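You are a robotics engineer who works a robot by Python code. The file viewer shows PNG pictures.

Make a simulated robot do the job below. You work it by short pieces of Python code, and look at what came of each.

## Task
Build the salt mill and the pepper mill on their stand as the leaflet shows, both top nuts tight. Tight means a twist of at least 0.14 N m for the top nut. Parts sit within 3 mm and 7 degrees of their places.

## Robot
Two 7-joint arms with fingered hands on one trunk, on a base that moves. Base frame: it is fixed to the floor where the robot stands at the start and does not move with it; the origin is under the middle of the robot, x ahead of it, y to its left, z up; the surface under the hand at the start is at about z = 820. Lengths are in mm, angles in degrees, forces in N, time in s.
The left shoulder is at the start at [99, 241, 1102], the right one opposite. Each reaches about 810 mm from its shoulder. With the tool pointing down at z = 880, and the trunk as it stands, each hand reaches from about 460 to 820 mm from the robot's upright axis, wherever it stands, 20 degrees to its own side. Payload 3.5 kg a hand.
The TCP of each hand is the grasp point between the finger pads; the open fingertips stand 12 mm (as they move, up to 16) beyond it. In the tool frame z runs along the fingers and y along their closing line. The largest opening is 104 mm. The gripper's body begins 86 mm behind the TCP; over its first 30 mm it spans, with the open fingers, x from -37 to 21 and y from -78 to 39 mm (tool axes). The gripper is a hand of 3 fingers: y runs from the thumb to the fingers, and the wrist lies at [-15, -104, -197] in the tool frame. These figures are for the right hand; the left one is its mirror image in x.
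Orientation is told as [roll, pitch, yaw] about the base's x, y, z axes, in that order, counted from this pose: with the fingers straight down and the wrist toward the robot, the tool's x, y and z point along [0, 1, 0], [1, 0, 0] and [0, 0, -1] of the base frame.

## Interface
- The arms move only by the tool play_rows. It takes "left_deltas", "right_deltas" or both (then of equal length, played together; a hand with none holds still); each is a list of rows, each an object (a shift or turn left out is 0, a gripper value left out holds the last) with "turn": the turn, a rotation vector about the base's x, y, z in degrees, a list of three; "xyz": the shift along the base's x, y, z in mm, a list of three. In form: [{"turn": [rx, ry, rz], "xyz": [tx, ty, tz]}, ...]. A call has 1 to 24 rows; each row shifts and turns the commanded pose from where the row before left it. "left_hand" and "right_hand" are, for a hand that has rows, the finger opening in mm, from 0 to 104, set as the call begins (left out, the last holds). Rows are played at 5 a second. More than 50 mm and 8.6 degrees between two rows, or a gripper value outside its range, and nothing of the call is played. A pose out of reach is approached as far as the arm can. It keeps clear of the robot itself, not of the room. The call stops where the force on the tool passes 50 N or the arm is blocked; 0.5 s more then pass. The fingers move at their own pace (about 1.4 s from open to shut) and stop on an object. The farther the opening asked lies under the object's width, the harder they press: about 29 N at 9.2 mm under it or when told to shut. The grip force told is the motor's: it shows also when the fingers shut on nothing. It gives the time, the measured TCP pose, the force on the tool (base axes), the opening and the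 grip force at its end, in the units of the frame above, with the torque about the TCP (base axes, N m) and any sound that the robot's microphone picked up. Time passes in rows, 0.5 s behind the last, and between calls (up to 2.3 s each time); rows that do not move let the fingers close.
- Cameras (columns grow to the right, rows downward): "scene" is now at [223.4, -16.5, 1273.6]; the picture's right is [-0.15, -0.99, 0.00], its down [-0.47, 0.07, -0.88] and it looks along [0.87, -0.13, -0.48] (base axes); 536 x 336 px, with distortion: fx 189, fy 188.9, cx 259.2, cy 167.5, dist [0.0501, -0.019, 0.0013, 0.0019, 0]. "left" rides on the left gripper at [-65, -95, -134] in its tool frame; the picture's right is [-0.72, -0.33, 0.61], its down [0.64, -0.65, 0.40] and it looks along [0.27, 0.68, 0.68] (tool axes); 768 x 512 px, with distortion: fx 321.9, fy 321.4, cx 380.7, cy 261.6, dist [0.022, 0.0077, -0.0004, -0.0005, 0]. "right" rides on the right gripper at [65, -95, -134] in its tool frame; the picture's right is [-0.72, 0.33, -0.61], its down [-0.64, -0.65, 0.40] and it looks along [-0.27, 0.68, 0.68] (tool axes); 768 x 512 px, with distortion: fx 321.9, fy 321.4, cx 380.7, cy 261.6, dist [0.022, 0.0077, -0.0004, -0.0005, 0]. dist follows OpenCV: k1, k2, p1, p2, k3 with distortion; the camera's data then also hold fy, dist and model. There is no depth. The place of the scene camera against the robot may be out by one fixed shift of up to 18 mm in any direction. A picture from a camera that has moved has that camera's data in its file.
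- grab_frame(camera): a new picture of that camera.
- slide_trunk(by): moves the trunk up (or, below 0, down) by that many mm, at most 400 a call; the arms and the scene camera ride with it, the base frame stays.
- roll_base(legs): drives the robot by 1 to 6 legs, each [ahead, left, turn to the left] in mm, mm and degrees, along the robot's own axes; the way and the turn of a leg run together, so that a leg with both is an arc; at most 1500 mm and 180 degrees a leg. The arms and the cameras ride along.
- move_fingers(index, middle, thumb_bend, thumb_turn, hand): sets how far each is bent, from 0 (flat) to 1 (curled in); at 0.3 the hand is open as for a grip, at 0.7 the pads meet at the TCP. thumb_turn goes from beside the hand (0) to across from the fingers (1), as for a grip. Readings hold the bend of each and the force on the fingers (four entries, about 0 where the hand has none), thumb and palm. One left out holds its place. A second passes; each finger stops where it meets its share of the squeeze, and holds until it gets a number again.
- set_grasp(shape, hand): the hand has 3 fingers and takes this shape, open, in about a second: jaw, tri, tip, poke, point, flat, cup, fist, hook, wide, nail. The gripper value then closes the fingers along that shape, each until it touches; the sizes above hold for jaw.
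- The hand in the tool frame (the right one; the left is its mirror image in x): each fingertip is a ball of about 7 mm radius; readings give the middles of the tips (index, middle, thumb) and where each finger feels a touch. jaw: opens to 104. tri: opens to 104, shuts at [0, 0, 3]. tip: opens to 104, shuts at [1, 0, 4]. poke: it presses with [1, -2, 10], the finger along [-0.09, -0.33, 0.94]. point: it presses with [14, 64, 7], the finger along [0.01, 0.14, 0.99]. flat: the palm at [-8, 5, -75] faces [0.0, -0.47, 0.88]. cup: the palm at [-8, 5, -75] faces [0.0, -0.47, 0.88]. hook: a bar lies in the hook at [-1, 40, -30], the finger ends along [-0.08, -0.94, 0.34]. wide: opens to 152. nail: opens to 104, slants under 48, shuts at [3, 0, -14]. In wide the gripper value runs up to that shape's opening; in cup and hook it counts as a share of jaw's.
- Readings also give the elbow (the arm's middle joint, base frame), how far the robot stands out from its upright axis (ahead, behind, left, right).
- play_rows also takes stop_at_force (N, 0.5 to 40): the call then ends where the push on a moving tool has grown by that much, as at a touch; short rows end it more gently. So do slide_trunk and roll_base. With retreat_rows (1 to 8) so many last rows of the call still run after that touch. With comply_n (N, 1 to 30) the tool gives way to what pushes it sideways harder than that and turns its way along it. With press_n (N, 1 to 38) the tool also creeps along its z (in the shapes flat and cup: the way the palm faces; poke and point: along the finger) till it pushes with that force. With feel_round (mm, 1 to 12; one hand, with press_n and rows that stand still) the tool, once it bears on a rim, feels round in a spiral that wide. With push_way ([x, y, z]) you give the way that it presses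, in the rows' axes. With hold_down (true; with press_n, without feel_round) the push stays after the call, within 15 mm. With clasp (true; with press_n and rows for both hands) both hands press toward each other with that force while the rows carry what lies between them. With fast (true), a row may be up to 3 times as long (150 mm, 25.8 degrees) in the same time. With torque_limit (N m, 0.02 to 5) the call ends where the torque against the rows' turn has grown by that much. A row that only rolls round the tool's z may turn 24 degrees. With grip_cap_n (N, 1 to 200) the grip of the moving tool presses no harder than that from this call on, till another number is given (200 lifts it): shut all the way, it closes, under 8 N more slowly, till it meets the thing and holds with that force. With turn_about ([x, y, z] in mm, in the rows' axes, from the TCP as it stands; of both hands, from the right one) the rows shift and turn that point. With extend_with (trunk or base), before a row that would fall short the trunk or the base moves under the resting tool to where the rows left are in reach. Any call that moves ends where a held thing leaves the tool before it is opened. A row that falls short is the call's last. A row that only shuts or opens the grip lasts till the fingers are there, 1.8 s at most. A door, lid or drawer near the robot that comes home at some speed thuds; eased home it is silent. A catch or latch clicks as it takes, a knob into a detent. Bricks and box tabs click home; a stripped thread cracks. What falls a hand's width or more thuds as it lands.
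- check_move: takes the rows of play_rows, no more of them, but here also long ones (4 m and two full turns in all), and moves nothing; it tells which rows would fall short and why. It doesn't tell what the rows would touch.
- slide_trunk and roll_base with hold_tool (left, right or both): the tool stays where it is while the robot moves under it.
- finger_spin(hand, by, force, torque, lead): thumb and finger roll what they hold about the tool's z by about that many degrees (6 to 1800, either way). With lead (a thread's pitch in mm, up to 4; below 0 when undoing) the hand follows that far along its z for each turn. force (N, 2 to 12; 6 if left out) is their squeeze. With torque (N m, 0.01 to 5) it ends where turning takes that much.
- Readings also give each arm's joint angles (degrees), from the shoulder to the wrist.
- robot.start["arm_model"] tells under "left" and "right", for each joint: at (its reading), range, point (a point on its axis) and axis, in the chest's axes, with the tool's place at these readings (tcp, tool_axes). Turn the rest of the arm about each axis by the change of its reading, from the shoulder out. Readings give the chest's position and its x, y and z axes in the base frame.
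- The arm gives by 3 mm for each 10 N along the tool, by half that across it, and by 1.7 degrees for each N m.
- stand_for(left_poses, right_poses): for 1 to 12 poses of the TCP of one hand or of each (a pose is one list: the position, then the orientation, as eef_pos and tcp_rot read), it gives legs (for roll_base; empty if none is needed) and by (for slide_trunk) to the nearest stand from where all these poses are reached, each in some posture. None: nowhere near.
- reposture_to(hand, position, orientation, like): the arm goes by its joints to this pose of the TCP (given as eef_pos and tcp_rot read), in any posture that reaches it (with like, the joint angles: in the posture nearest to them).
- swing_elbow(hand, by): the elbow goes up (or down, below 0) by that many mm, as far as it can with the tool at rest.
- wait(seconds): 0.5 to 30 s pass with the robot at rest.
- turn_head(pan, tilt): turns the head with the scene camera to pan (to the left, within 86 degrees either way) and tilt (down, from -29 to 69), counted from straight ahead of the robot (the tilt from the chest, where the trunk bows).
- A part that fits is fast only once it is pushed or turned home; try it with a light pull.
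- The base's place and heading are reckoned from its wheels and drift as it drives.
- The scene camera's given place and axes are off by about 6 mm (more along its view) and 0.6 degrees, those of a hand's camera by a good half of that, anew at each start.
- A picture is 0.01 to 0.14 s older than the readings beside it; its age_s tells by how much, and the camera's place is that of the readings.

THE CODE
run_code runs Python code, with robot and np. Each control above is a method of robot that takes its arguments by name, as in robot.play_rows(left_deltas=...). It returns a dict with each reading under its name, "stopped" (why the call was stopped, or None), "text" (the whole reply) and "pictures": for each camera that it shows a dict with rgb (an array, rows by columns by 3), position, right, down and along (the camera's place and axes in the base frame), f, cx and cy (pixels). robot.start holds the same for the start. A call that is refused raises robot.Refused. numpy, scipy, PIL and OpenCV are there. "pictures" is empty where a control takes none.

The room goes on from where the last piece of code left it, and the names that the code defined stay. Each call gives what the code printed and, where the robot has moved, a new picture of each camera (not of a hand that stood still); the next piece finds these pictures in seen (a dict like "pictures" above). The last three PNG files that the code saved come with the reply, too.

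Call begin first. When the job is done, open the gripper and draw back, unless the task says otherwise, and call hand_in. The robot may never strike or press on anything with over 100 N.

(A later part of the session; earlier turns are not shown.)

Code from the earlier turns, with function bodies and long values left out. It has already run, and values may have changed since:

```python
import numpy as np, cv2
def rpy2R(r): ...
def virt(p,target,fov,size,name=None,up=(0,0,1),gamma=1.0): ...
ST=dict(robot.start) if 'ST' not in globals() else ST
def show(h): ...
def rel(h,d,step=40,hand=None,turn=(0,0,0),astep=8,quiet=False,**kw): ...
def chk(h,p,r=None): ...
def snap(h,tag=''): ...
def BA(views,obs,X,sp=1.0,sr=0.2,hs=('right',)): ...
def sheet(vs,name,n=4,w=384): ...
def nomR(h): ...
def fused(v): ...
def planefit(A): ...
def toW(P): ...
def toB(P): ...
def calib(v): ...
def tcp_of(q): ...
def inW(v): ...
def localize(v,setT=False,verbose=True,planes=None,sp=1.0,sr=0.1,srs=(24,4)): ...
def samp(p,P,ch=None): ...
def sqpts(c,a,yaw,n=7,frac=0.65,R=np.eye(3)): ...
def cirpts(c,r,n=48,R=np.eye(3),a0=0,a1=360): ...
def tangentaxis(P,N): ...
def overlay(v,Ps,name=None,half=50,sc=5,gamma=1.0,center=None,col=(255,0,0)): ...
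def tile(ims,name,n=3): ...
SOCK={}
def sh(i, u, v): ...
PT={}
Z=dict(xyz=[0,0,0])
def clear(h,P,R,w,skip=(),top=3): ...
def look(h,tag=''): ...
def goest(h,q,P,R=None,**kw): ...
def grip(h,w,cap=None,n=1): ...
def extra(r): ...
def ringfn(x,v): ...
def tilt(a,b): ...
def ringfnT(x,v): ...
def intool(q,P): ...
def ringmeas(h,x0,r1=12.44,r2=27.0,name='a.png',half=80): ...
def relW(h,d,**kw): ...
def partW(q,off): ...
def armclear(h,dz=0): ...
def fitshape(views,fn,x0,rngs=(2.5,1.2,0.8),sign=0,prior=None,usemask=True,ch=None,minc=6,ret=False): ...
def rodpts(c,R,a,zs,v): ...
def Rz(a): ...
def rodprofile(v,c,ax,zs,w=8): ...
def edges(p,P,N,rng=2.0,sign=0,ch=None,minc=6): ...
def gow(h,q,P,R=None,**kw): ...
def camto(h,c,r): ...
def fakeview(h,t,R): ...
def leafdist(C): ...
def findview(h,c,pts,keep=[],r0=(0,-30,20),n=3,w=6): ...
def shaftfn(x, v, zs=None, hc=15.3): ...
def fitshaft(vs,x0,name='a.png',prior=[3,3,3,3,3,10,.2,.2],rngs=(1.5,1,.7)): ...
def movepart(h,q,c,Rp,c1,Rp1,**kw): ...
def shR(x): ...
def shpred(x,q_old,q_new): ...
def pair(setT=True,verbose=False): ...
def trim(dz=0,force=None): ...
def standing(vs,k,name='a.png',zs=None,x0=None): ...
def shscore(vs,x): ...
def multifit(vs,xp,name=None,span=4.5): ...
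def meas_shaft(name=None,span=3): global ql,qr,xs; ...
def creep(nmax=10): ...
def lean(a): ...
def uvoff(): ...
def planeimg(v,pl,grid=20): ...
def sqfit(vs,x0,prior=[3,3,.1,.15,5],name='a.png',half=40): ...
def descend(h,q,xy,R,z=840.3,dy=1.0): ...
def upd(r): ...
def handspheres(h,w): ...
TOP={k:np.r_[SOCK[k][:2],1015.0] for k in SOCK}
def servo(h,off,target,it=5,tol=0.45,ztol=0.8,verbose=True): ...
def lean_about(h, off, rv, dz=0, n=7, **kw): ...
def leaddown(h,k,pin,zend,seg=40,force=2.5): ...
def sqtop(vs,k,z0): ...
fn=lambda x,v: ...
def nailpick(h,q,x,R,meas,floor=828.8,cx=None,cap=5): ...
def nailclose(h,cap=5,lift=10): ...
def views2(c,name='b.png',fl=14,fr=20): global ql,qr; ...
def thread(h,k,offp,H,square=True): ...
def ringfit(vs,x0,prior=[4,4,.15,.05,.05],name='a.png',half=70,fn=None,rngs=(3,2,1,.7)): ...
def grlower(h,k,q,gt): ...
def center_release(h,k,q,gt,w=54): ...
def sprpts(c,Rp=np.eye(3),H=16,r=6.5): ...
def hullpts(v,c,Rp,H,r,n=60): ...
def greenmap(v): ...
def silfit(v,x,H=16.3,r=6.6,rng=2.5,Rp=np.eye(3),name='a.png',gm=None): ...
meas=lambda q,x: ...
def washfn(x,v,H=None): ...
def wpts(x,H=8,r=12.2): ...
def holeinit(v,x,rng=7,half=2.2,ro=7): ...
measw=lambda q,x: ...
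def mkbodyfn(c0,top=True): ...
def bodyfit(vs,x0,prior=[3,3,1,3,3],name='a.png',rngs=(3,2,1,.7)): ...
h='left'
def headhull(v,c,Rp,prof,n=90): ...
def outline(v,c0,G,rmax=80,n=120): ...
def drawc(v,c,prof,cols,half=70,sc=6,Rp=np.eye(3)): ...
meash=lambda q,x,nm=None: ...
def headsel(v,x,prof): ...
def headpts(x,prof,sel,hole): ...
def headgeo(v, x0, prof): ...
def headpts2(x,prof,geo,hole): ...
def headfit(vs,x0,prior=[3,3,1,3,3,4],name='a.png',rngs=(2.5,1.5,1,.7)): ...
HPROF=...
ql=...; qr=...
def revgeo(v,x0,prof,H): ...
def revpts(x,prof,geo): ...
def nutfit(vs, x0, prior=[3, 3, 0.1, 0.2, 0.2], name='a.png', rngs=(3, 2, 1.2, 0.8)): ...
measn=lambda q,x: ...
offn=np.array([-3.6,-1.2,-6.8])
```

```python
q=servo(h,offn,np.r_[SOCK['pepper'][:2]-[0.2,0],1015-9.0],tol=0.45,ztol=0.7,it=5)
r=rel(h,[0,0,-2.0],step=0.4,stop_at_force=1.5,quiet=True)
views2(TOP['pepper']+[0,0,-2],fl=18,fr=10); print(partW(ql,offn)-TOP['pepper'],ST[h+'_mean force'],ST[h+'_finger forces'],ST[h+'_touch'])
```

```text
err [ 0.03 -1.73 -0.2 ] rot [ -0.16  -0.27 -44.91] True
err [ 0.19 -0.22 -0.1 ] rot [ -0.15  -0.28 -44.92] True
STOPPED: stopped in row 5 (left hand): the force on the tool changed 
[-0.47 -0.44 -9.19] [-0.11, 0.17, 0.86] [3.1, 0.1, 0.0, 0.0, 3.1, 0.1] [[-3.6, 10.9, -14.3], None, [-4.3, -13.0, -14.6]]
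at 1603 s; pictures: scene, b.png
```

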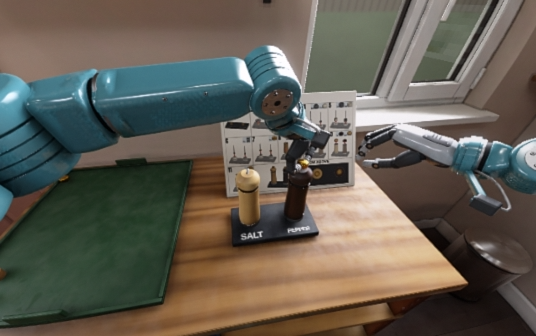

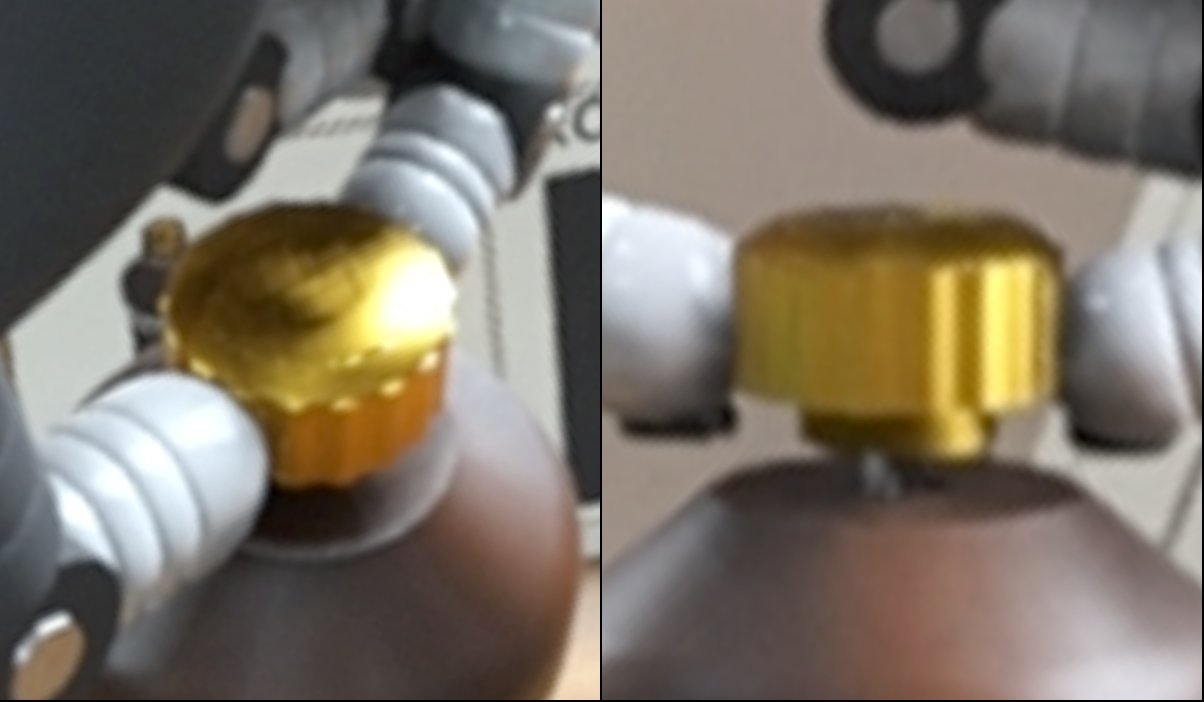

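```python
grip(h,40,n=3); rel(h,[0,0,25],step=5,stop_at_force=2.5,quiet=True); rel(h,[0,0,20],step=10,quiet=True)
upd(robot.set_grasp(shape='tip',hand=h)); grip(h,80,n=2); grip(h,40,n=2); print(ST[h+'_fingertips'])
ql,qr=pair(setT=True); n=nutfit([ql,qr],np.r_[TOP['pepper'][:2],1005.9,0,0],prior=[2,2,1,2,2]); print(n[:2]-SOCK['pepper'][:2])
views2(TOP['pepper']+[0,0,-2],fl=14,fr=10)
for ya in (20,0,-30,-60,-80): print(ya,str(chk(h,toB([741,-415,1018]),[0,0,ya]))[:40].replace('\n',' '))
```

```text
grip 41.0 gf 0.0 ff [0.1, 0.0, 0.0, 0.0, 0.1, 0.0] F [0.1, 0.8, -0.3] [[-1.6, 27.4, -14.8], [10.2, -3.9, -46.8], [-2.1, -28.1, -14.9]]
grip 81.5 gf 0.0 ff [0.0, 0.0, 0.0, 0.1, 0.0, 0.0] F [0.4, -0.1, 0.7] [[0.6, 45.9, 3.5], [10.2, -3.9, -46.8], [-0.7, -48.3, 3.0]]
grip 41.5 gf 0.1 ff [0.0, 0.0, 0.1, 0.1, 0.1, 0.1] F [1.2, 0.3, -0.6] [[0.5, 26.6, 3.4], [10.2, -3.9, -46.8], [-0.2, -28.7, 2.9]]
[[0.5, 26.6, 3.4], [10.2, -3.9, -46.8], [-0.2, -28.7, 2.9]]
nut [ 740.77 -414.82 1006.17    0.76    1.99] 0.191 137
[-0.74  0.39]
20 every row is in reach left fingertips at
0 every row is in reach left fingertips at
-30 every row is in reach left fingertips at
-60 every row is in reach left fingertips at
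-80 every row is in reach left fingertips at
at 1613 s; pictures: scene, left, a.png, b.png
```

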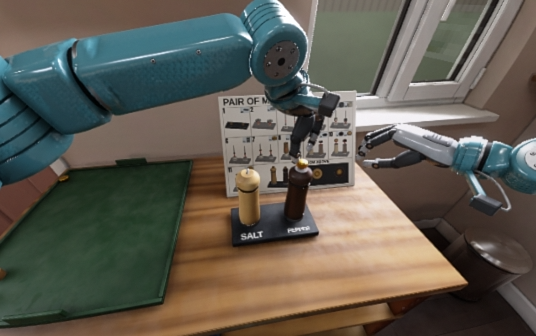

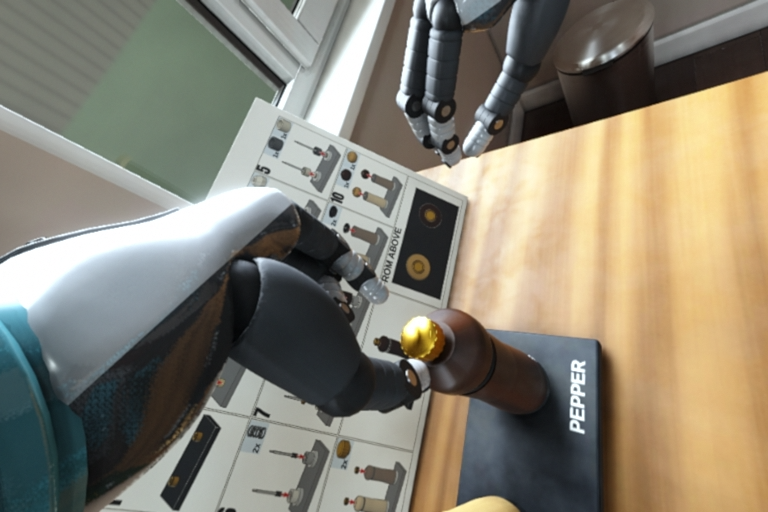

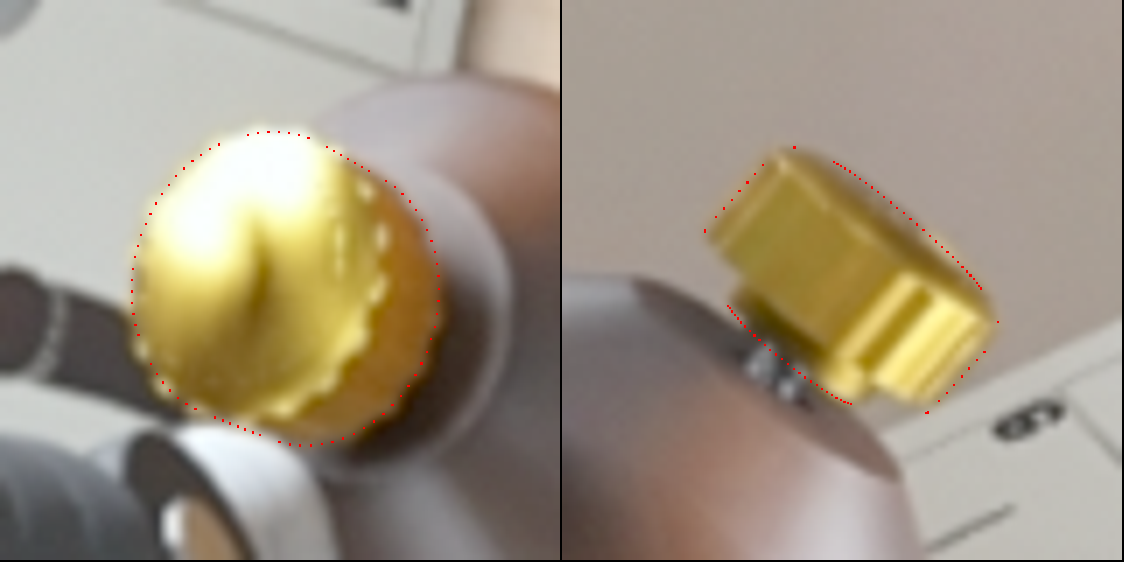

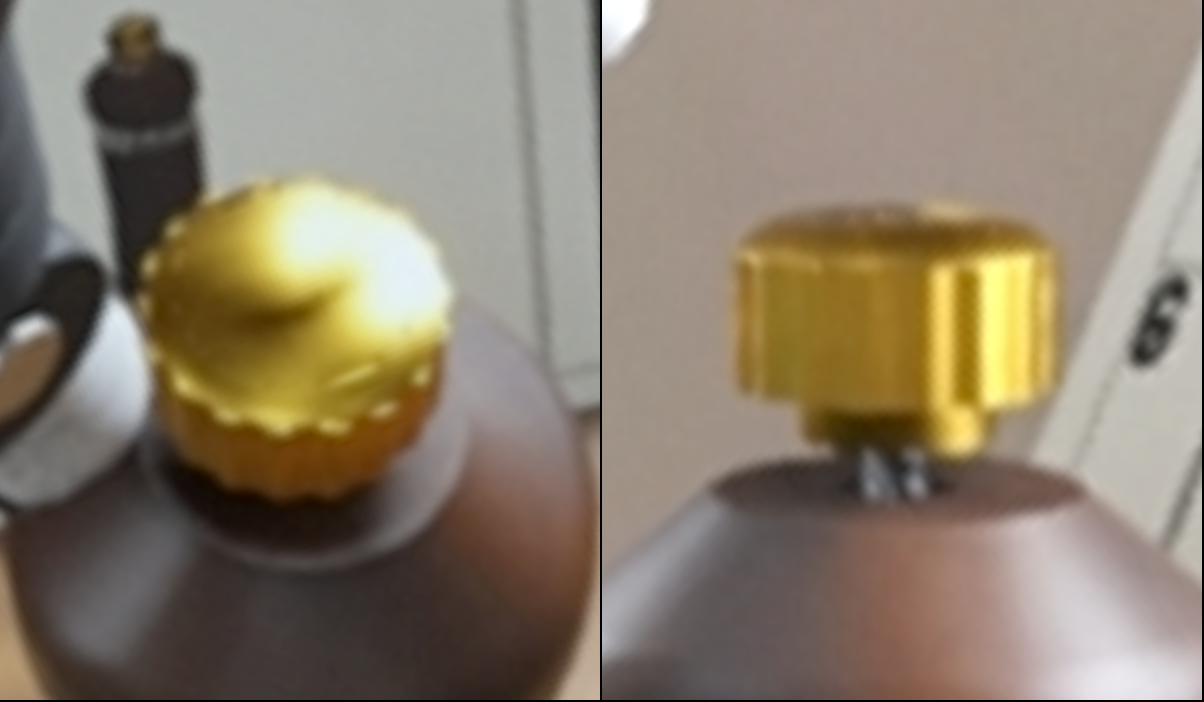

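```python
pt=np.array([0,-0.8,3.3]); R=rpy2R([0,0,-10]); c=np.r_[741.1,-415.0,1015.3]
gow(h,ql,c+[0,0,30]-R@pt,R,step=6,astep=4,stop_at_force=2.5,hand=34)
q=localize(snap(h),setT=True,verbose=False); gow(h,q,c+[0,0,2]-R@pt,R,step=4,stop_at_force=2)
q=servo(h,pt,c,tol=0.45,ztol=0.7,it=6)
r=upd(robot.finger_spin(hand=h,by=360,force=5,torque=0.06,lead=0.8)); print([l for l in r['text'].split('\n') if not l.startswith(('right','left_joint','left_elbow','chest','trunk','stands','head','robot'))])
views2(TOP['pepper']+[0,0,-2],fl=18,fr=12); print(partW(ql,pt)-c)
```

```text
err [ 0.62  0.8  -1.73] rot [ -0.13   0.01 -10.05] True
err [-0.5  -0.1  -0.76] rot [ -0.11   0.02 -10.03] True
err [0.17 0.05 0.67] rot [ -0.12   0.02 -10.04] True
['t: 1644.7', 'left_eef_pos: [744.0, -412.2, 1016.4]', 'left_tcp_rot: [-0.1, 0.1, -9.8]', 'left_force: [0.1, -0.1, -0.1]', 'left_mean force: [-0.01, -0.07, 0.11]', 'left_ft_torque: [0.03, 0.04, 0.0]', 'left_grip_width: 29.8', 'left_gripper_force: 0.0', 'left_shape: tip', 'left_bend: [0.58, 0.94, 0.6, 1.0]', 'left_finger forces: [0.0, 0.0, 0.1, 0.0, 0.1, 0.1]', 'left_fingertips: [[0.0, 22.7, 5.2], [8.1, -3.4, -48.4], [-0.1, -21.3, 2.9]]', 'fingers rolled: 359.0', 'strokes: 11']
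[-0.39 -0.08 -1.34]
at 1645 s; pictures: scene, left, b.png
```

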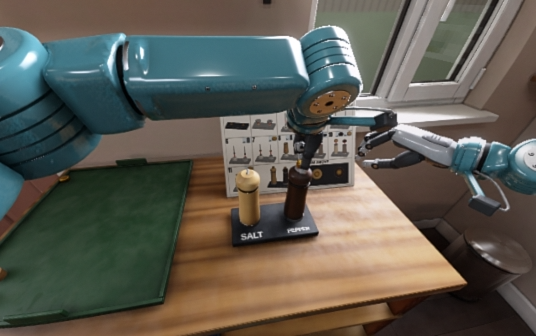

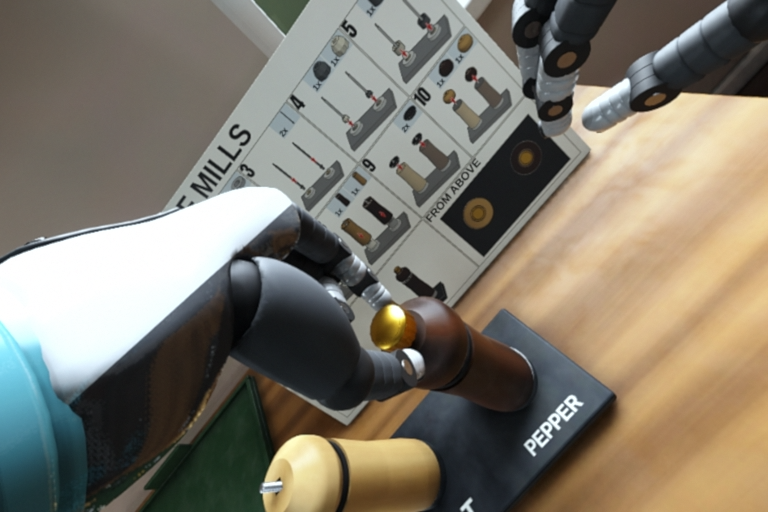

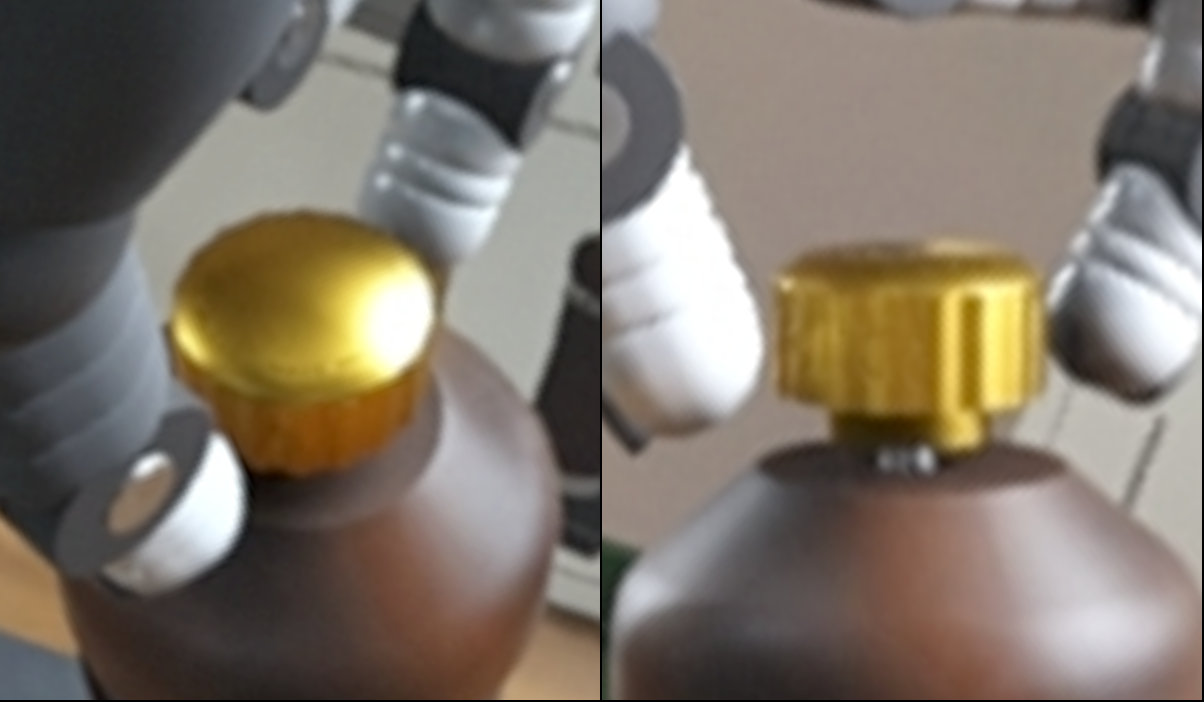

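```python
def spin(**kw):
    r=upd(robot.finger_spin(hand=h,**kw)); print([l for l in r['text'].split('\n') if not l.startswith(('right' if h=='left' else 'left',h+'_joint',h+'_elbow',h+'_bend',h+'_shape','chest','trunk','stands','head','robot'))]); return r
r=spin(by=720,force=5,torque=0.06,lead=0.8)
views2(TOP['pepper']+[0,0,-4],fl=18,fr=12); print(partW(ql,pt)-c)
n=nutfit([ql,qr],np.r_[TOP['pepper'][:2],1003.8,0,0],prior=[2,2,1,2,2],name=None); print(n[:2]-SOCK['pepper'][:2])
```

```text
STOPPED: the twist at the wrist rose to the torque asked for
['t: 1685.4', 'left_eef_pos: [742.6, -413.4, 1016.1]', 'left_tcp_rot: [-0.1, 0.1, -9.8]', 'left_force: [0.3, 0.1, 0.1]', 'left_mean force: [-0.14, 0.16, 0.09]', 'left_ft_torque: [0.02, 0.0, -0.03]', 'left_grip_width: 30.2', 'left_gripper_force: 0.1', 'left_finger forces: [0.0, 0.0, 0.1, 0.0, 0.1, 0.0]', 'left_fingertips: [[-1.2, 20.8, 3.5], [8.1, -4.1, -49.2], [0.2, -22.2, 2.9]]', 'fingers rolled: 714.0', 'strokes: 19', 'stopped: the twist at the wrist rose to the torque asked for']
[-0.46 -0.2  -2.5 ]
nut [ 740.8  -415.21 1003.26    0.31    2.22] 0.164 131
[-0.71  0.01]
at 1686 s; pictures: scene, b.png
```

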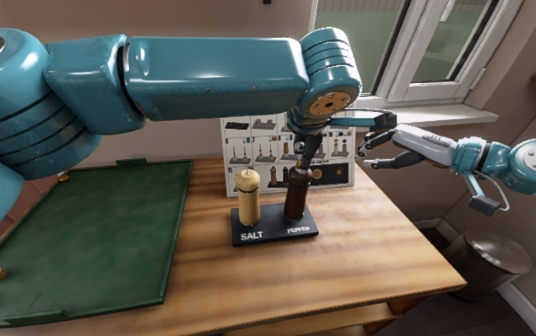

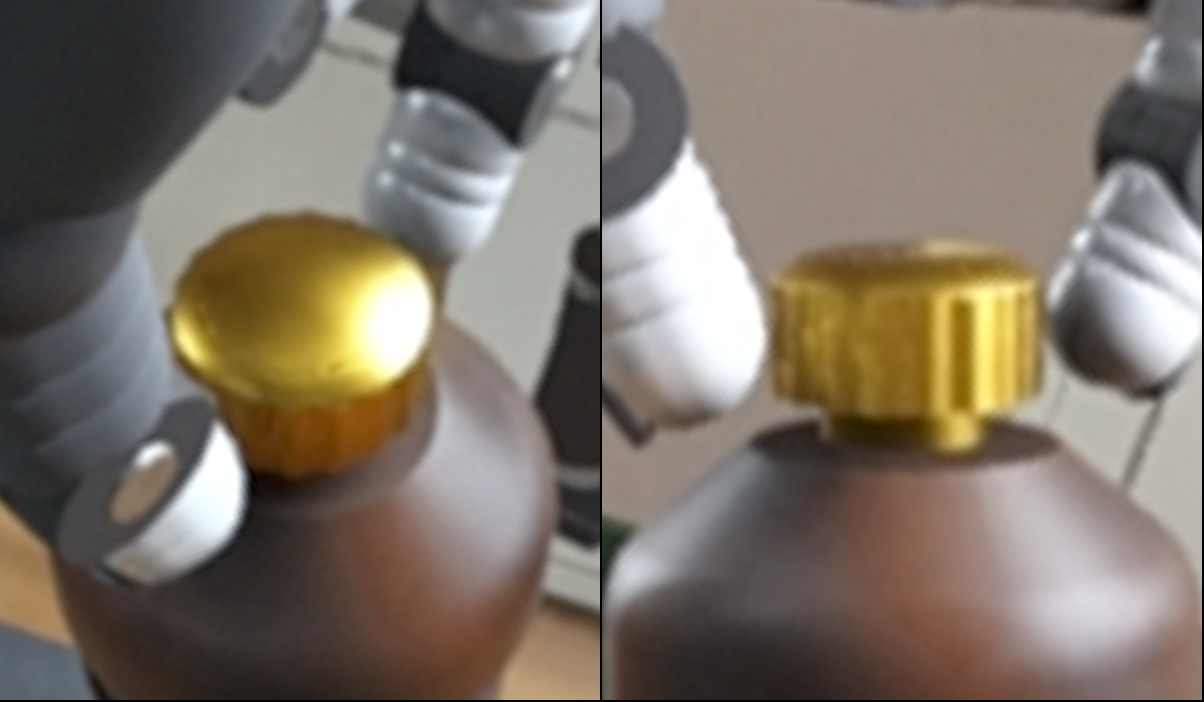

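```python
grip(h,42,n=2); rel(h,[0,0,20],step=5,stop_at_force=2.5,quiet=True); rel(h,[0,0,30],step=10,quiet=True)
upd(robot.set_grasp(shape='tri',hand=h)); grip(h,90,n=2); grip(h,40,n=2)
pt3=np.array([0,-1.6,3.5]); R=rpy2R([0,0,15]); c=np.r_[741.0,-415.2,1012.8]
q=localize(snap(h),setT=True,verbose=False); gow(h,q,c+[0,0,30]-R@pt3,R,step=6,astep=4,stop_at_force=2.5)
q=localize(snap(h),setT=True,verbose=False); gow(h,q,c+[0,0,2]-R@pt3,R,step=4,stop_at_force=2)
q=servo(h,pt3,c,tol=0.5,ztol=0.7,it=6)
def tq(n=12):
    T=[];F=[]
    for i in range(n):
        r=upd(robot.wait(seconds=0.5)); T.append(r[h+'_ft_torque']); F.append(r[h+'_mean force'])
    return np.mean(T,0),np.std(T,0)[2],np.mean(F,0)
T0=tq(); print('free',T0)
grip(h,0,cap=16,n=4); print(ST[h+'_touch']); print('gripped',tq(6))
views2(TOP['pepper']+[0,0,-4],fl=20,fr=14)
```

```text
grip 40.5 gf 0.2 ff [0.1, 0.0, 0.0, 0.1, 0.0, 0.1] F [-0.3, -0.2, -0.3] [[-1.0, 28.3, 4.6], [9.3, -4.1, -48.0], [0.2, -29.8, 2.5]]
grip 92.1 gf 0.1 ff [0.0, 0.1, 0.0, 0.0, 0.0, 0.0] F [0.5, 1.3, 0.5] [[-8.1, 51.5, 4.4], [8.8, 53.1, 3.8], [0.4, -53.7, 3.0]]
grip 40.2 gf 0.0 ff [0.0, 0.0, 0.0, 0.1, 0.0, 0.0] F [1.0, 0.4, -0.7] [[-8.1, 26.4, 3.4], [9.5, 27.1, 3.3], [0.4, -28.2, 3.1]]
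err [ 0.78 -0.07 -3.34] rot [-0.13 -0.22 15.24] True
err [-0.84 -0.01  0.57] rot [-0.12 -0.23 15.24] True
err [ 0.36 -0.02  0.62] rot [-0.13 -0.24 15.22] True
free (array([-0.  ,  0.  , -0.01]), np.float64(0.014907119849998597), array([ 0.06, -0.06,  0.05]))
grip 16.1 gf 16.1 ff [8.7, 5.9, 0.0, 0.0, 14.6, 0.1] F [-0.1, -0.1, -0.3] [[-9.5, 14.1, 4.4], [10.0, 14.0, 3.2], [0.4, -16.0, 3.5]]
[[-6.1, 11.0, 3.5], [6.8, 9.8, 2.8], [-1.5, -10.7, 2.8]]
gripped (array([ 0.01, -0.02,  0.01]), np.float64(0.024094720491334935), array([-0.03,  0.13,  0.06]))
at 1712 s; pictures: scene, left, b.png
```

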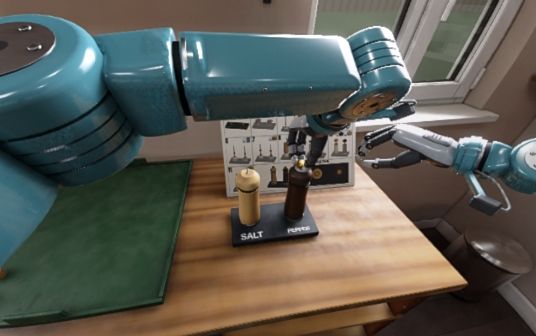

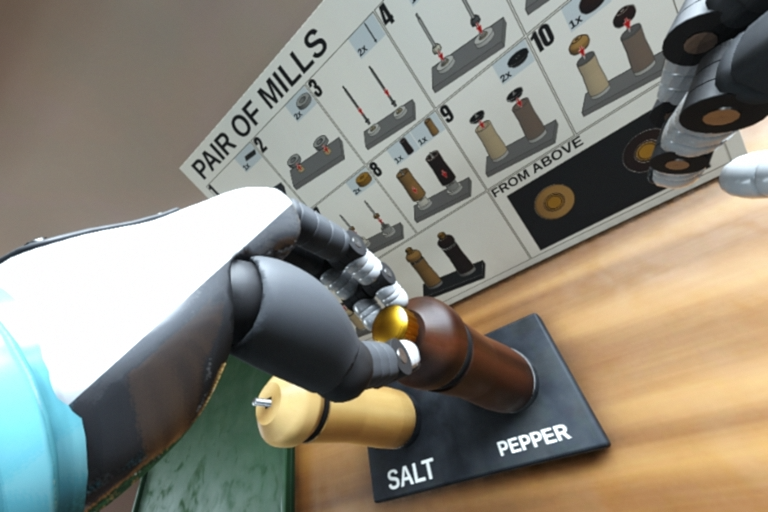

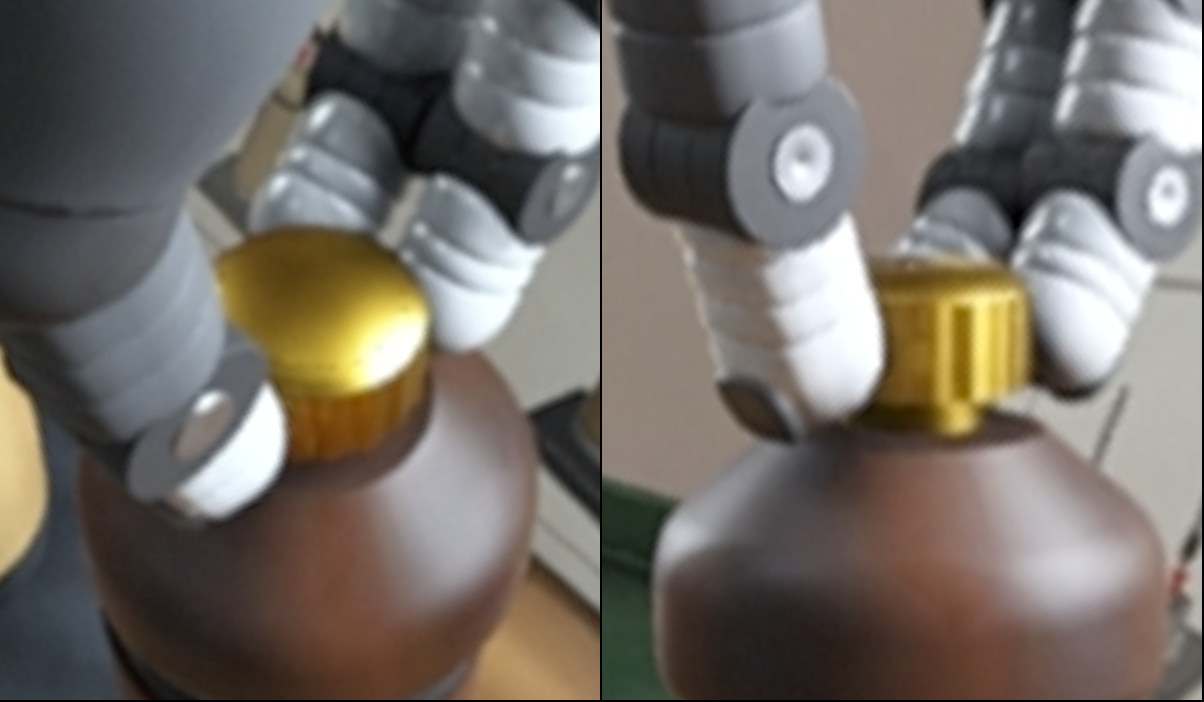

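```python
def tighten(k,target=0.185,maxdeg=50,st=5):
    tot=0; log=[]
    while tot<maxdeg:
        n_=max(1,int(round(st/1.25)))
        r=upd(robot.play_rows(**{h+'_deltas':[dict(turn=[0,0,-st/n_])]*n_},torque_limit=0.12)); tot+=st
        T,sd,F=tq(6); log.append((tot,T[2])); print(tot,'yaw',ST[h+'_tcp_rot'][2],'T',T,'F',F,ST[h+'_finger forces'],ST[h+'_touch'])
        if T[2]>=target or r['stopped'] or np.linalg.norm(F)>5: break
        if T[2]>0.13: st=2.5
    return log
log=tighten('pepper',maxdeg=40)
views2(TOP['pepper']+[0,0,-4],fl=20,fr=14)
xh,bot=headfit([ql,qr],PT['head_salt'],name=None); print('salt head moved',xh[:2]-PT['head_salt'][:2])
```

```text
5 yaw 10.6 T [ 0.01 -0.02  0.06] F [-0.22  0.54  2.04] [8.8, 9.1, 0.0, 0.1, 14.8, 0.0] [[-7.1, 10.3, 3.8], [5.1, 8.9, 4.2], [-1.7, -12.1, 2.8]]
10 yaw 5.6 T [-0.01 -0.02  0.11] F [-0.29  0.06  2.14] [8.9, 8.4, 0.0, 0.0, 15.7, 0.1] [[-8.2, 10.6, 3.7], [5.9, 8.6, 3.7], [0.1, -12.0, 2.7]]
15 yaw 0.5 T [0.01 0.01 0.11] F [-0.54  0.26  0.05] [9.9, 6.3, 0.0, 0.0, 15.4, 0.0] [[-8.2, 10.3, 3.8], [5.5, 9.2, 3.5], [-0.3, -12.3, 3.0]]
20 yaw -4.1 T [-0.01 -0.01  0.14] F [-0.27  0.62  0.01] [10.4, 9.2, 0.1, 0.0, 16.1, 0.0] [[-7.3, 9.1, 4.5], [4.2, 9.7, 4.4], [-0.4, -12.9, 3.3]]
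22.5 yaw -7.0 T [-0.01 -0.03  0.09] F [-0.11  0.54  1.41] [12.0, 4.5, 0.1, 0.1, 14.6, 0.0] [[-6.4, 9.9, 4.3], [3.6, 8.6, 2.8], [1.0, -12.0, 3.4]]
25.0 yaw -9.7 T [-0.02 -0.01 -0.01] F [-0.05  0.22  0.11] [13.4, 3.2, 0.1, 0.0, 15.1, 0.1] [[-7.4, 11.2, 4.8], [4.7, 8.8, 2.7], [-0.7, -10.9, 3.0]]
27.5 yaw -11.9 T [-0.02 -0.01  0.01] F [0.14 0.13 0.2 ] [11.7, 1.7, 0.0, 0.0, 13.3, 0.0] [[-8.2, 11.2, 4.1], [4.0, 8.4, 3.6], [0.2, -10.8, 2.6]]
30.0 yaw -14.4 T [-0.01 -0.01  0.07] F [0.01 0.73 0.25] [12.8, 0.9, 0.1, 0.1, 13.7, 0.0] [[-9.1, 10.8, 3.8], [3.8, 7.3, 4.1], [-0.6, -10.6, 2.7]]
32.5 yaw -17.0 T [ 0.   -0.02  0.09] F [ 0.19  0.79 -0.08] [12.7, 1.1, 0.1, 0.0, 13.3, 0.0] [[-9.1, 11.5, 4.5], [4.9, 6.7, 4.1], [-0.9, -12.4, 2.9]]
35.0 yaw -19.5 T [ 0.01 -0.02  0.1 ] F [0.28 0.88 0.12] [13.0, 1.3, 0.0, 0.0, 13.2, 0.0] [[-9.1, 11.3, 3.5], [4.8, 6.8, 3.8], [-2.1, -11.8, 3.0]]
37.5 yaw -21.9 T [-0.02 -0.02  0.03] F [ 0.28  0.26 -0.12] [9.1, 0.6, 0.0, 0.0, 9.1, 0.0] [[-7.9, 10.6, 4.5], [3.0, 6.7, 1.8], [-2.8, -12.4, 3.1]]
40.0 yaw -24.6 T [-0.02 -0.02  0.03] F [0.22 0.38 0.07] [5.9, 0.1, 0.1, 0.1, 5.5, 0.0] [[-8.6, 11.0, 3.9], None, [-1.9, -12.2, 3.3]]
head [ 733.26 -296.08 1003.39   -0.92   -0.85    2.49] bot [ 733.77 -296.63  969.4 ] 0.15 105
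salt head moved [-0.54 -0.97]
at 1759 s; pictures: scene, left, b.png
```

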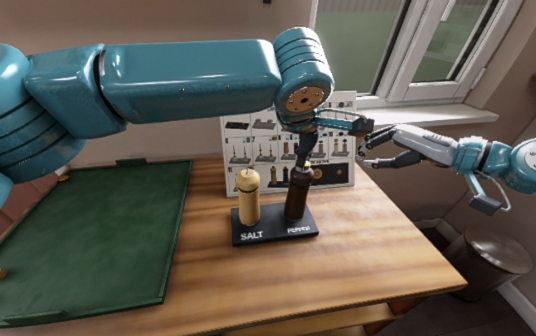

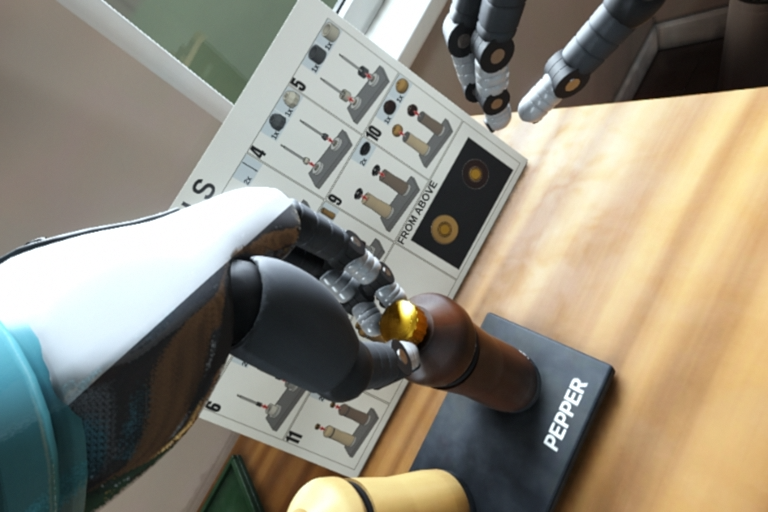

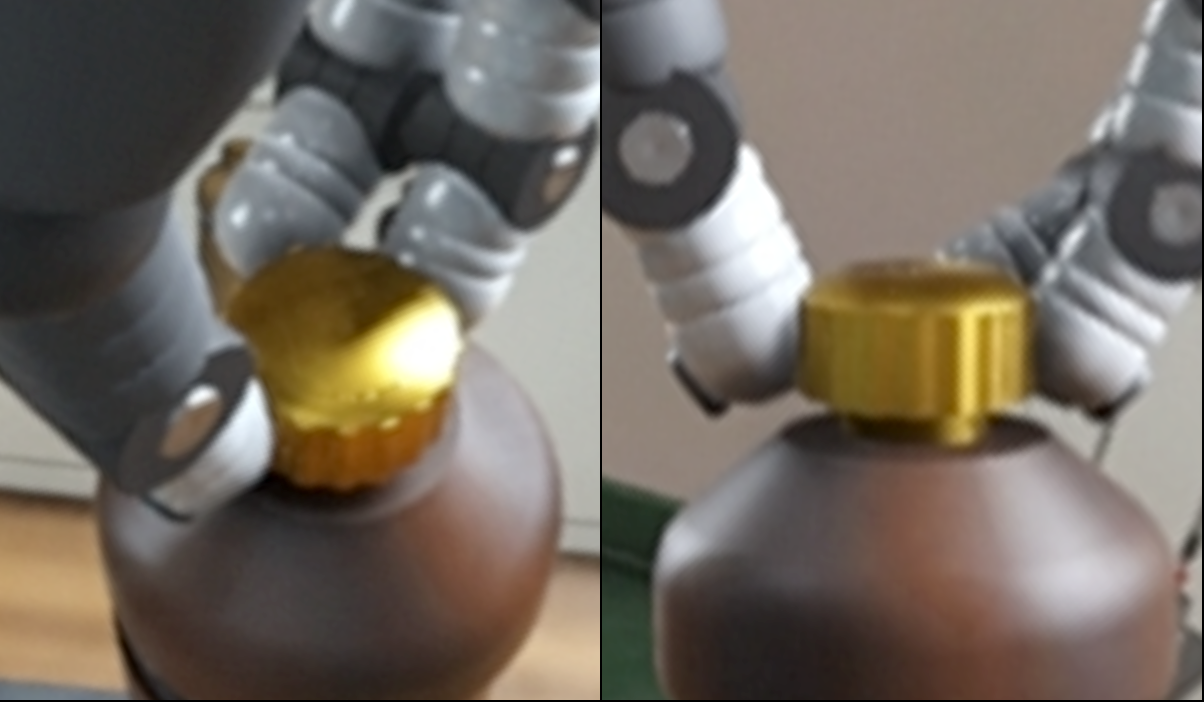

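```python
grip(h,44,n=3); rel(h,[0,0,20],step=5,stop_at_force=2.5,quiet=True); rel(h,[0,0,30],step=10,quiet=True)
q=localize(snap(h),setT=True,verbose=False); gow(h,q,[741,-413,1066],rpy2R([0,0,8]),step=6,astep=4)
ql,qr=pair(setT=True)
n=nutfit([ql,qr],np.r_[TOP['pepper'][:2],1003.2,0,0],prior=[2,2,1,2,2],name=None); print(n[:2]-SOCK['pepper'][:2])
def hfit(vs,k,name=None):
    x0=np.r_[SOCK[k][:2],1003.2,0,0,4]; geos={id(v):headgeo(v,x0,HPROF) for v in vs}; fn=lambda x,v:headpts2(x,HPROF,geos[id(v)],False)
    x,r_,n_=fitshape(vs,fn,x0,prior=[3,3,1,.5,.5,1],rngs=(3,2,1.2,.7),usemask=False,minc=2)
    if name: tile([overlay(v,[fn(x,v)[0]],half=70,sc=4,gamma=0.7) for v in vs],name)
    print(k,'head off',x[:2]-SOCK[k][:2],'z',round(x[2],2),r_,n_); return x
hfit([ql,qr],'salt'); hfit([ql,qr],'pepper','a.png')
tile([virt(qr,np.r_[SOCK[k][:2],930],f_,(450,800),gamma=0.8)['rgb'] for k,f_ in (('salt',17),('pepper',23))],'b.png',2)
```

```text
grip 42.8 gf 0.1 ff [0.0, 0.1, 0.0, 0.0, 0.1, 0.0] F [-0.4, -0.5, 0.5] [[-9.1, 29.3, 4.7], [8.6, 29.0, 3.9], [-0.9, -30.1, 3.6]]
nut [ 740.7  -417.43 1003.37   -0.17    1.31] 0.151 138
[-0.81 -2.22]
salt head off [-0.49  0.17] z 1003.26 0.177 132
pepper head off [-0.51 -2.16] z 1003.18 0.244 137
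at 1767 s; pictures: scene, left, a.png, b.png
```

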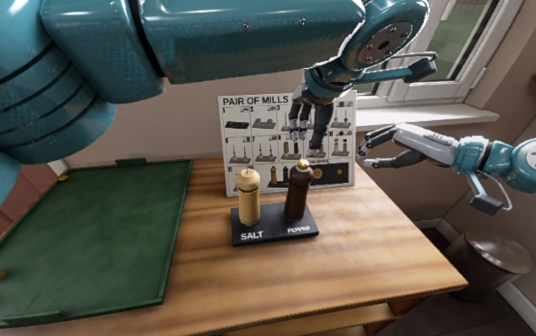

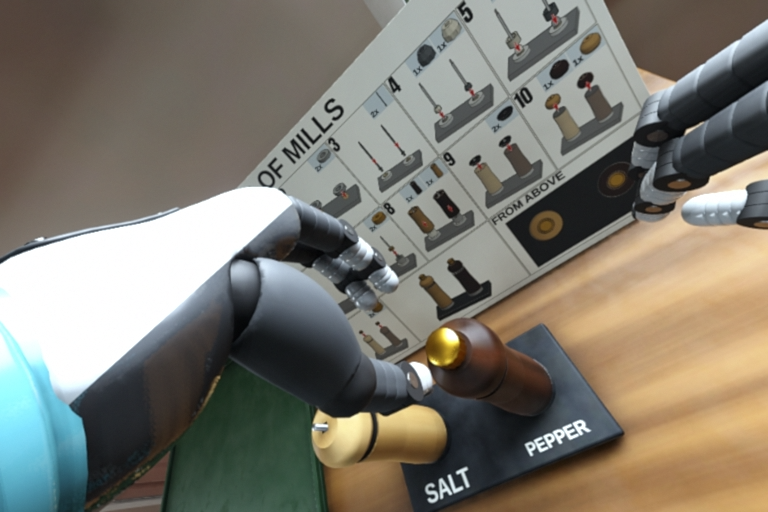

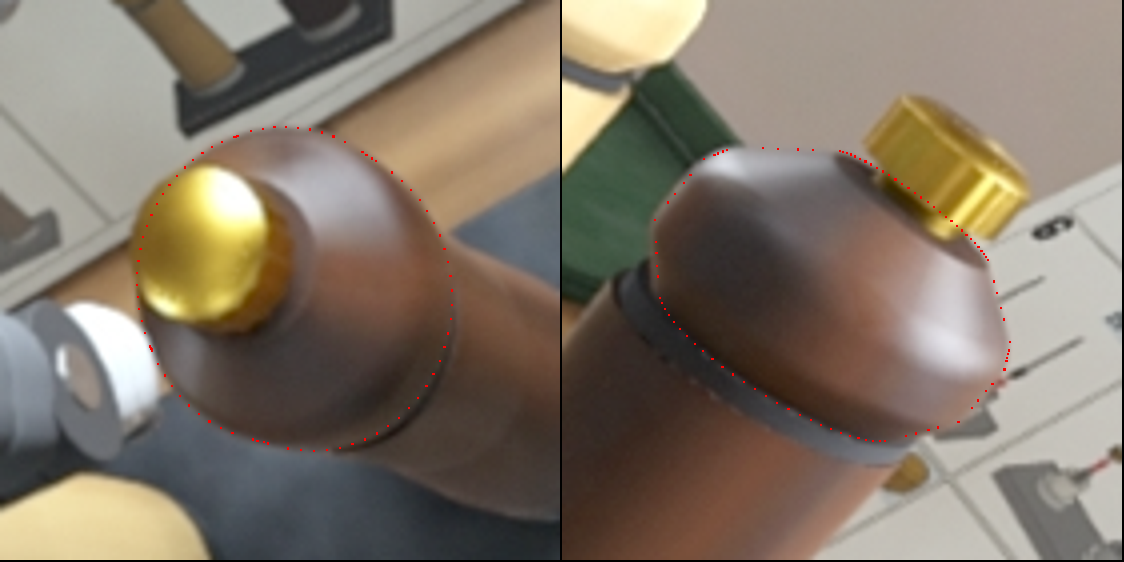

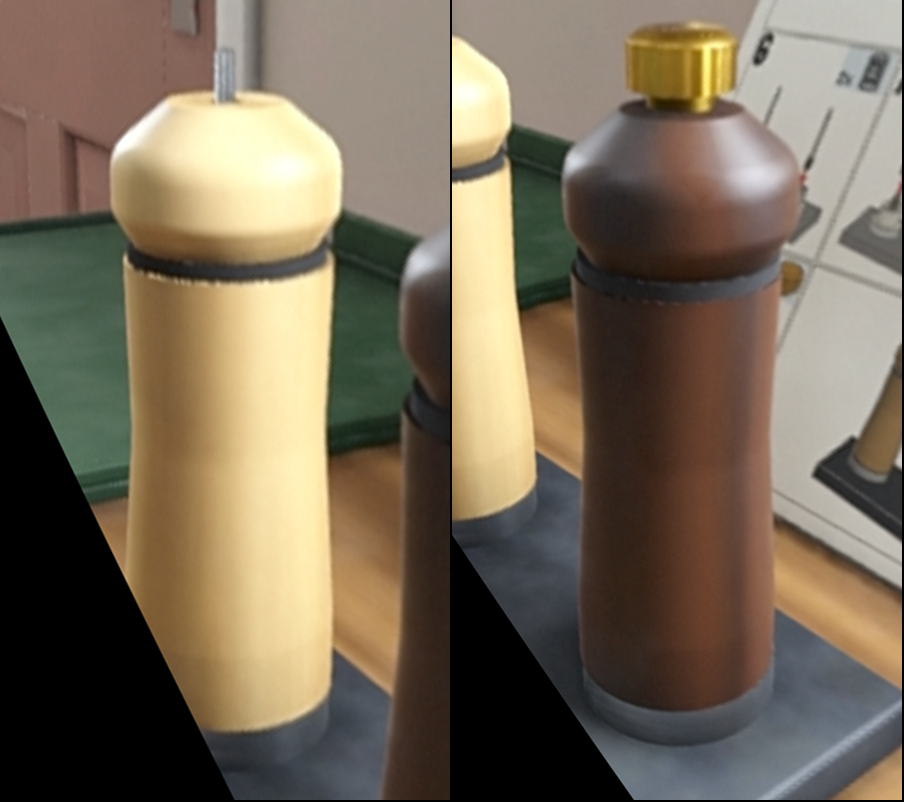

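```python
upd(robot.set_grasp(shape='tip',hand=h)); grip(h,36,n=2)
R=rpy2R([0,0,5]); c=np.r_[n[:2],1012.6]
q=localize(snap(h),setT=True,verbose=False); gow(h,q,c+[0,0,25]-R@pt,R,step=6,astep=4,stop_at_force=2.5)
q=localize(snap(h),setT=True,verbose=False); gow(h,q,c+[0,0,2]-R@pt,R,step=4,stop_at_force=2)
q=servo(h,pt,c,tol=0.5,ztol=0.7,it=6)
grip(h,0,cap=8,n=3); print(ST[h+'_touch'])
ql,qr=pair(setT=True); xh=hfit([ql,qr],'pepper')
for i in range(3):
    e=SOCK['pepper'][:2]-xh[:2]
    if np.abs(e).max()<0.6: break
    relW(h,[*e,0],step=0.7,stop_at_force=4,quiet=True); ql,qr=pair(setT=True); xh=hfit([ql,qr],'pepper'); print(ST[h+'_mean force'])
views2(TOP['pepper']+[0,0,-4],fl=20,fr=14); print(intool(ql,np.r_[xh[:2],1012.6]))
```

```text
grip 35.0 gf 0.2 ff [0.0, 0.0, 0.0, 0.0, 0.1, 0.0] F [0.6, -0.3, -0.4] [[0.1, 23.6, 3.3], [8.4, -2.6, -47.3], [-0.1, -26.5, 2.8]]
err [-0.08 -0.32 -2.08] rot [-0.12  0.08  4.69] True
err [0.01 0.24 0.31] rot [-0.11  0.09  4.69] True
grip 19.0 gf 7.7 ff [7.7, 0.1, 0.1, 0.1, 7.4, 0.0] F [0.8, -0.3, 0.6] [[0.1, 15.1, 3.7], [9.2, -3.1, -54.4], [0.1, -18.8, 3.5]]
[[0.5, 9.7, 3.4], None, [-0.9, -14.4, 3.2]]
pepper head off [-2.25 -2.77] z 1003.42 0.258 126
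pepper head off [-0.48  0.12] z 1003.35 0.237 139
[0.09, -0.32, -0.22]
[-0.31 -2.5   2.84]
at 1781 s; pictures: scene, left, b.png
```

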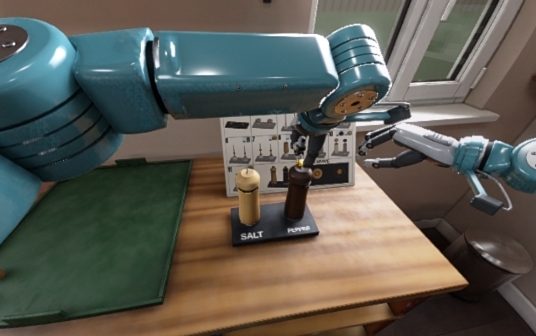

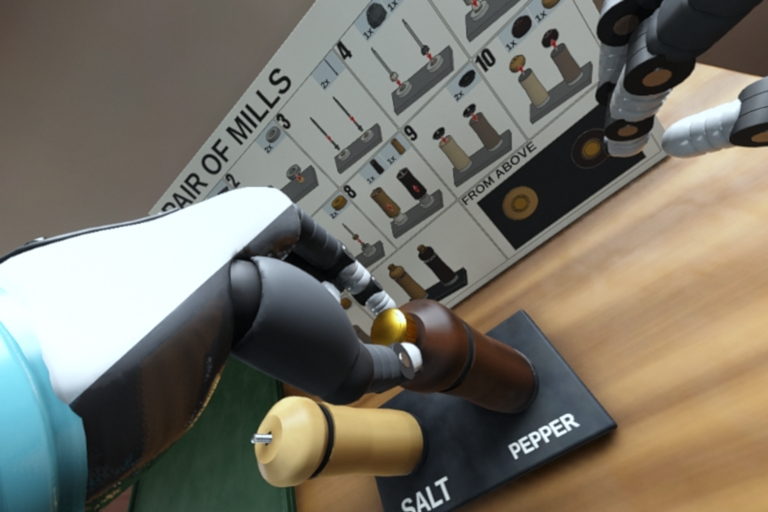

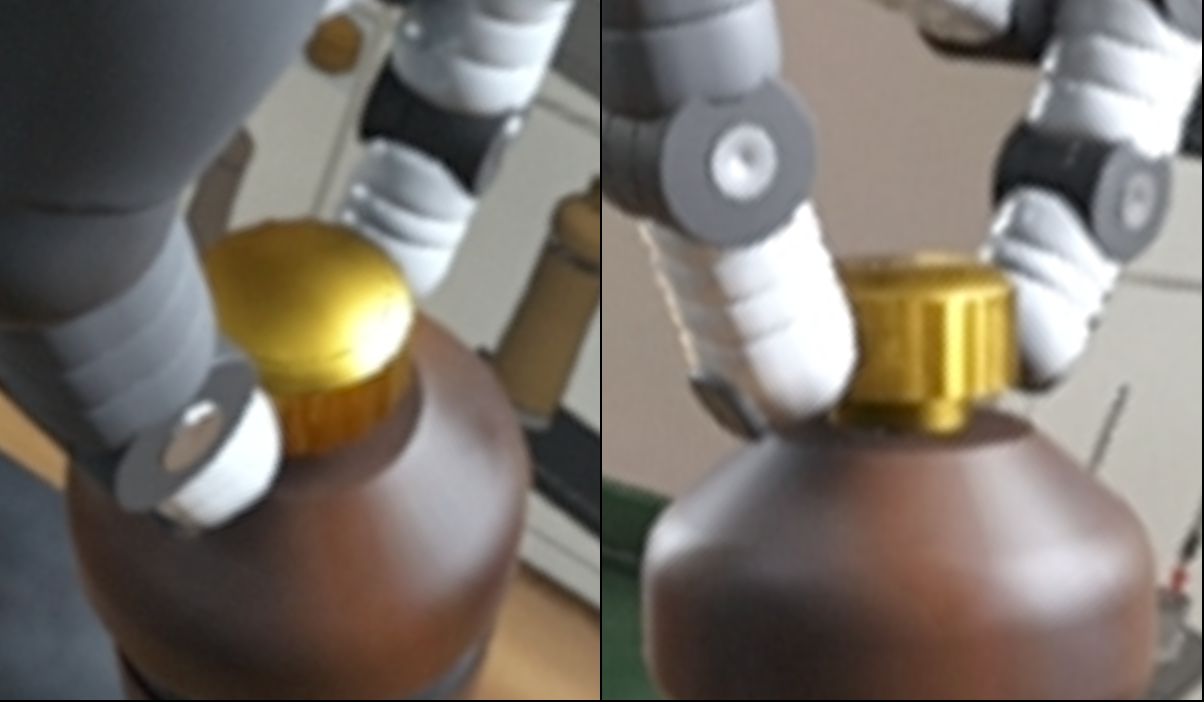

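```python
upd(robot.play_rows(left_deltas=[Z],grip_cap_n=200)) if False else None
r=spin(by=120,force=12,torque=0.2,lead=0.8)
ql,qr=pair(setT=True); xh=hfit([ql,qr],'pepper'); hfit([ql,qr],'salt')
views2(TOP['pepper']+[0,0,-4],fl=20,fr=14); print(intool(ql,np.r_[xh[:2],1012.6]))
```

```text
['t: 1791.5', 'left_eef_pos: [744.0, -412.0, 1015.1]', 'left_tcp_rot: [-0.1, 0.2, 5.1]', 'left_force: [0.0, 0.2, 0.0]', 'left_ft_torque: [0.0, -0.03, 0.0]', 'left_grip_width: 28.0', 'left_gripper_force: 0.0', 'left_finger forces: [0.0, 0.1, 0.0, 0.0, 0.1, 0.1]', 'left_fingertips: [[-0.9, 20.1, 3.3], [9.6, -2.3, -51.0], [0.5, -23.2, 3.1]]', 'fingers rolled: 120.0', 'strokes: 5']
pepper head off [-0.42 -0.05] z 1003.32 0.244 126
salt head off [-0.07 -1.13] z 1003.68 0.287 153
[-0.68 -2.34  3.04]
at 1793 s; pictures: scene, left, b.png
```

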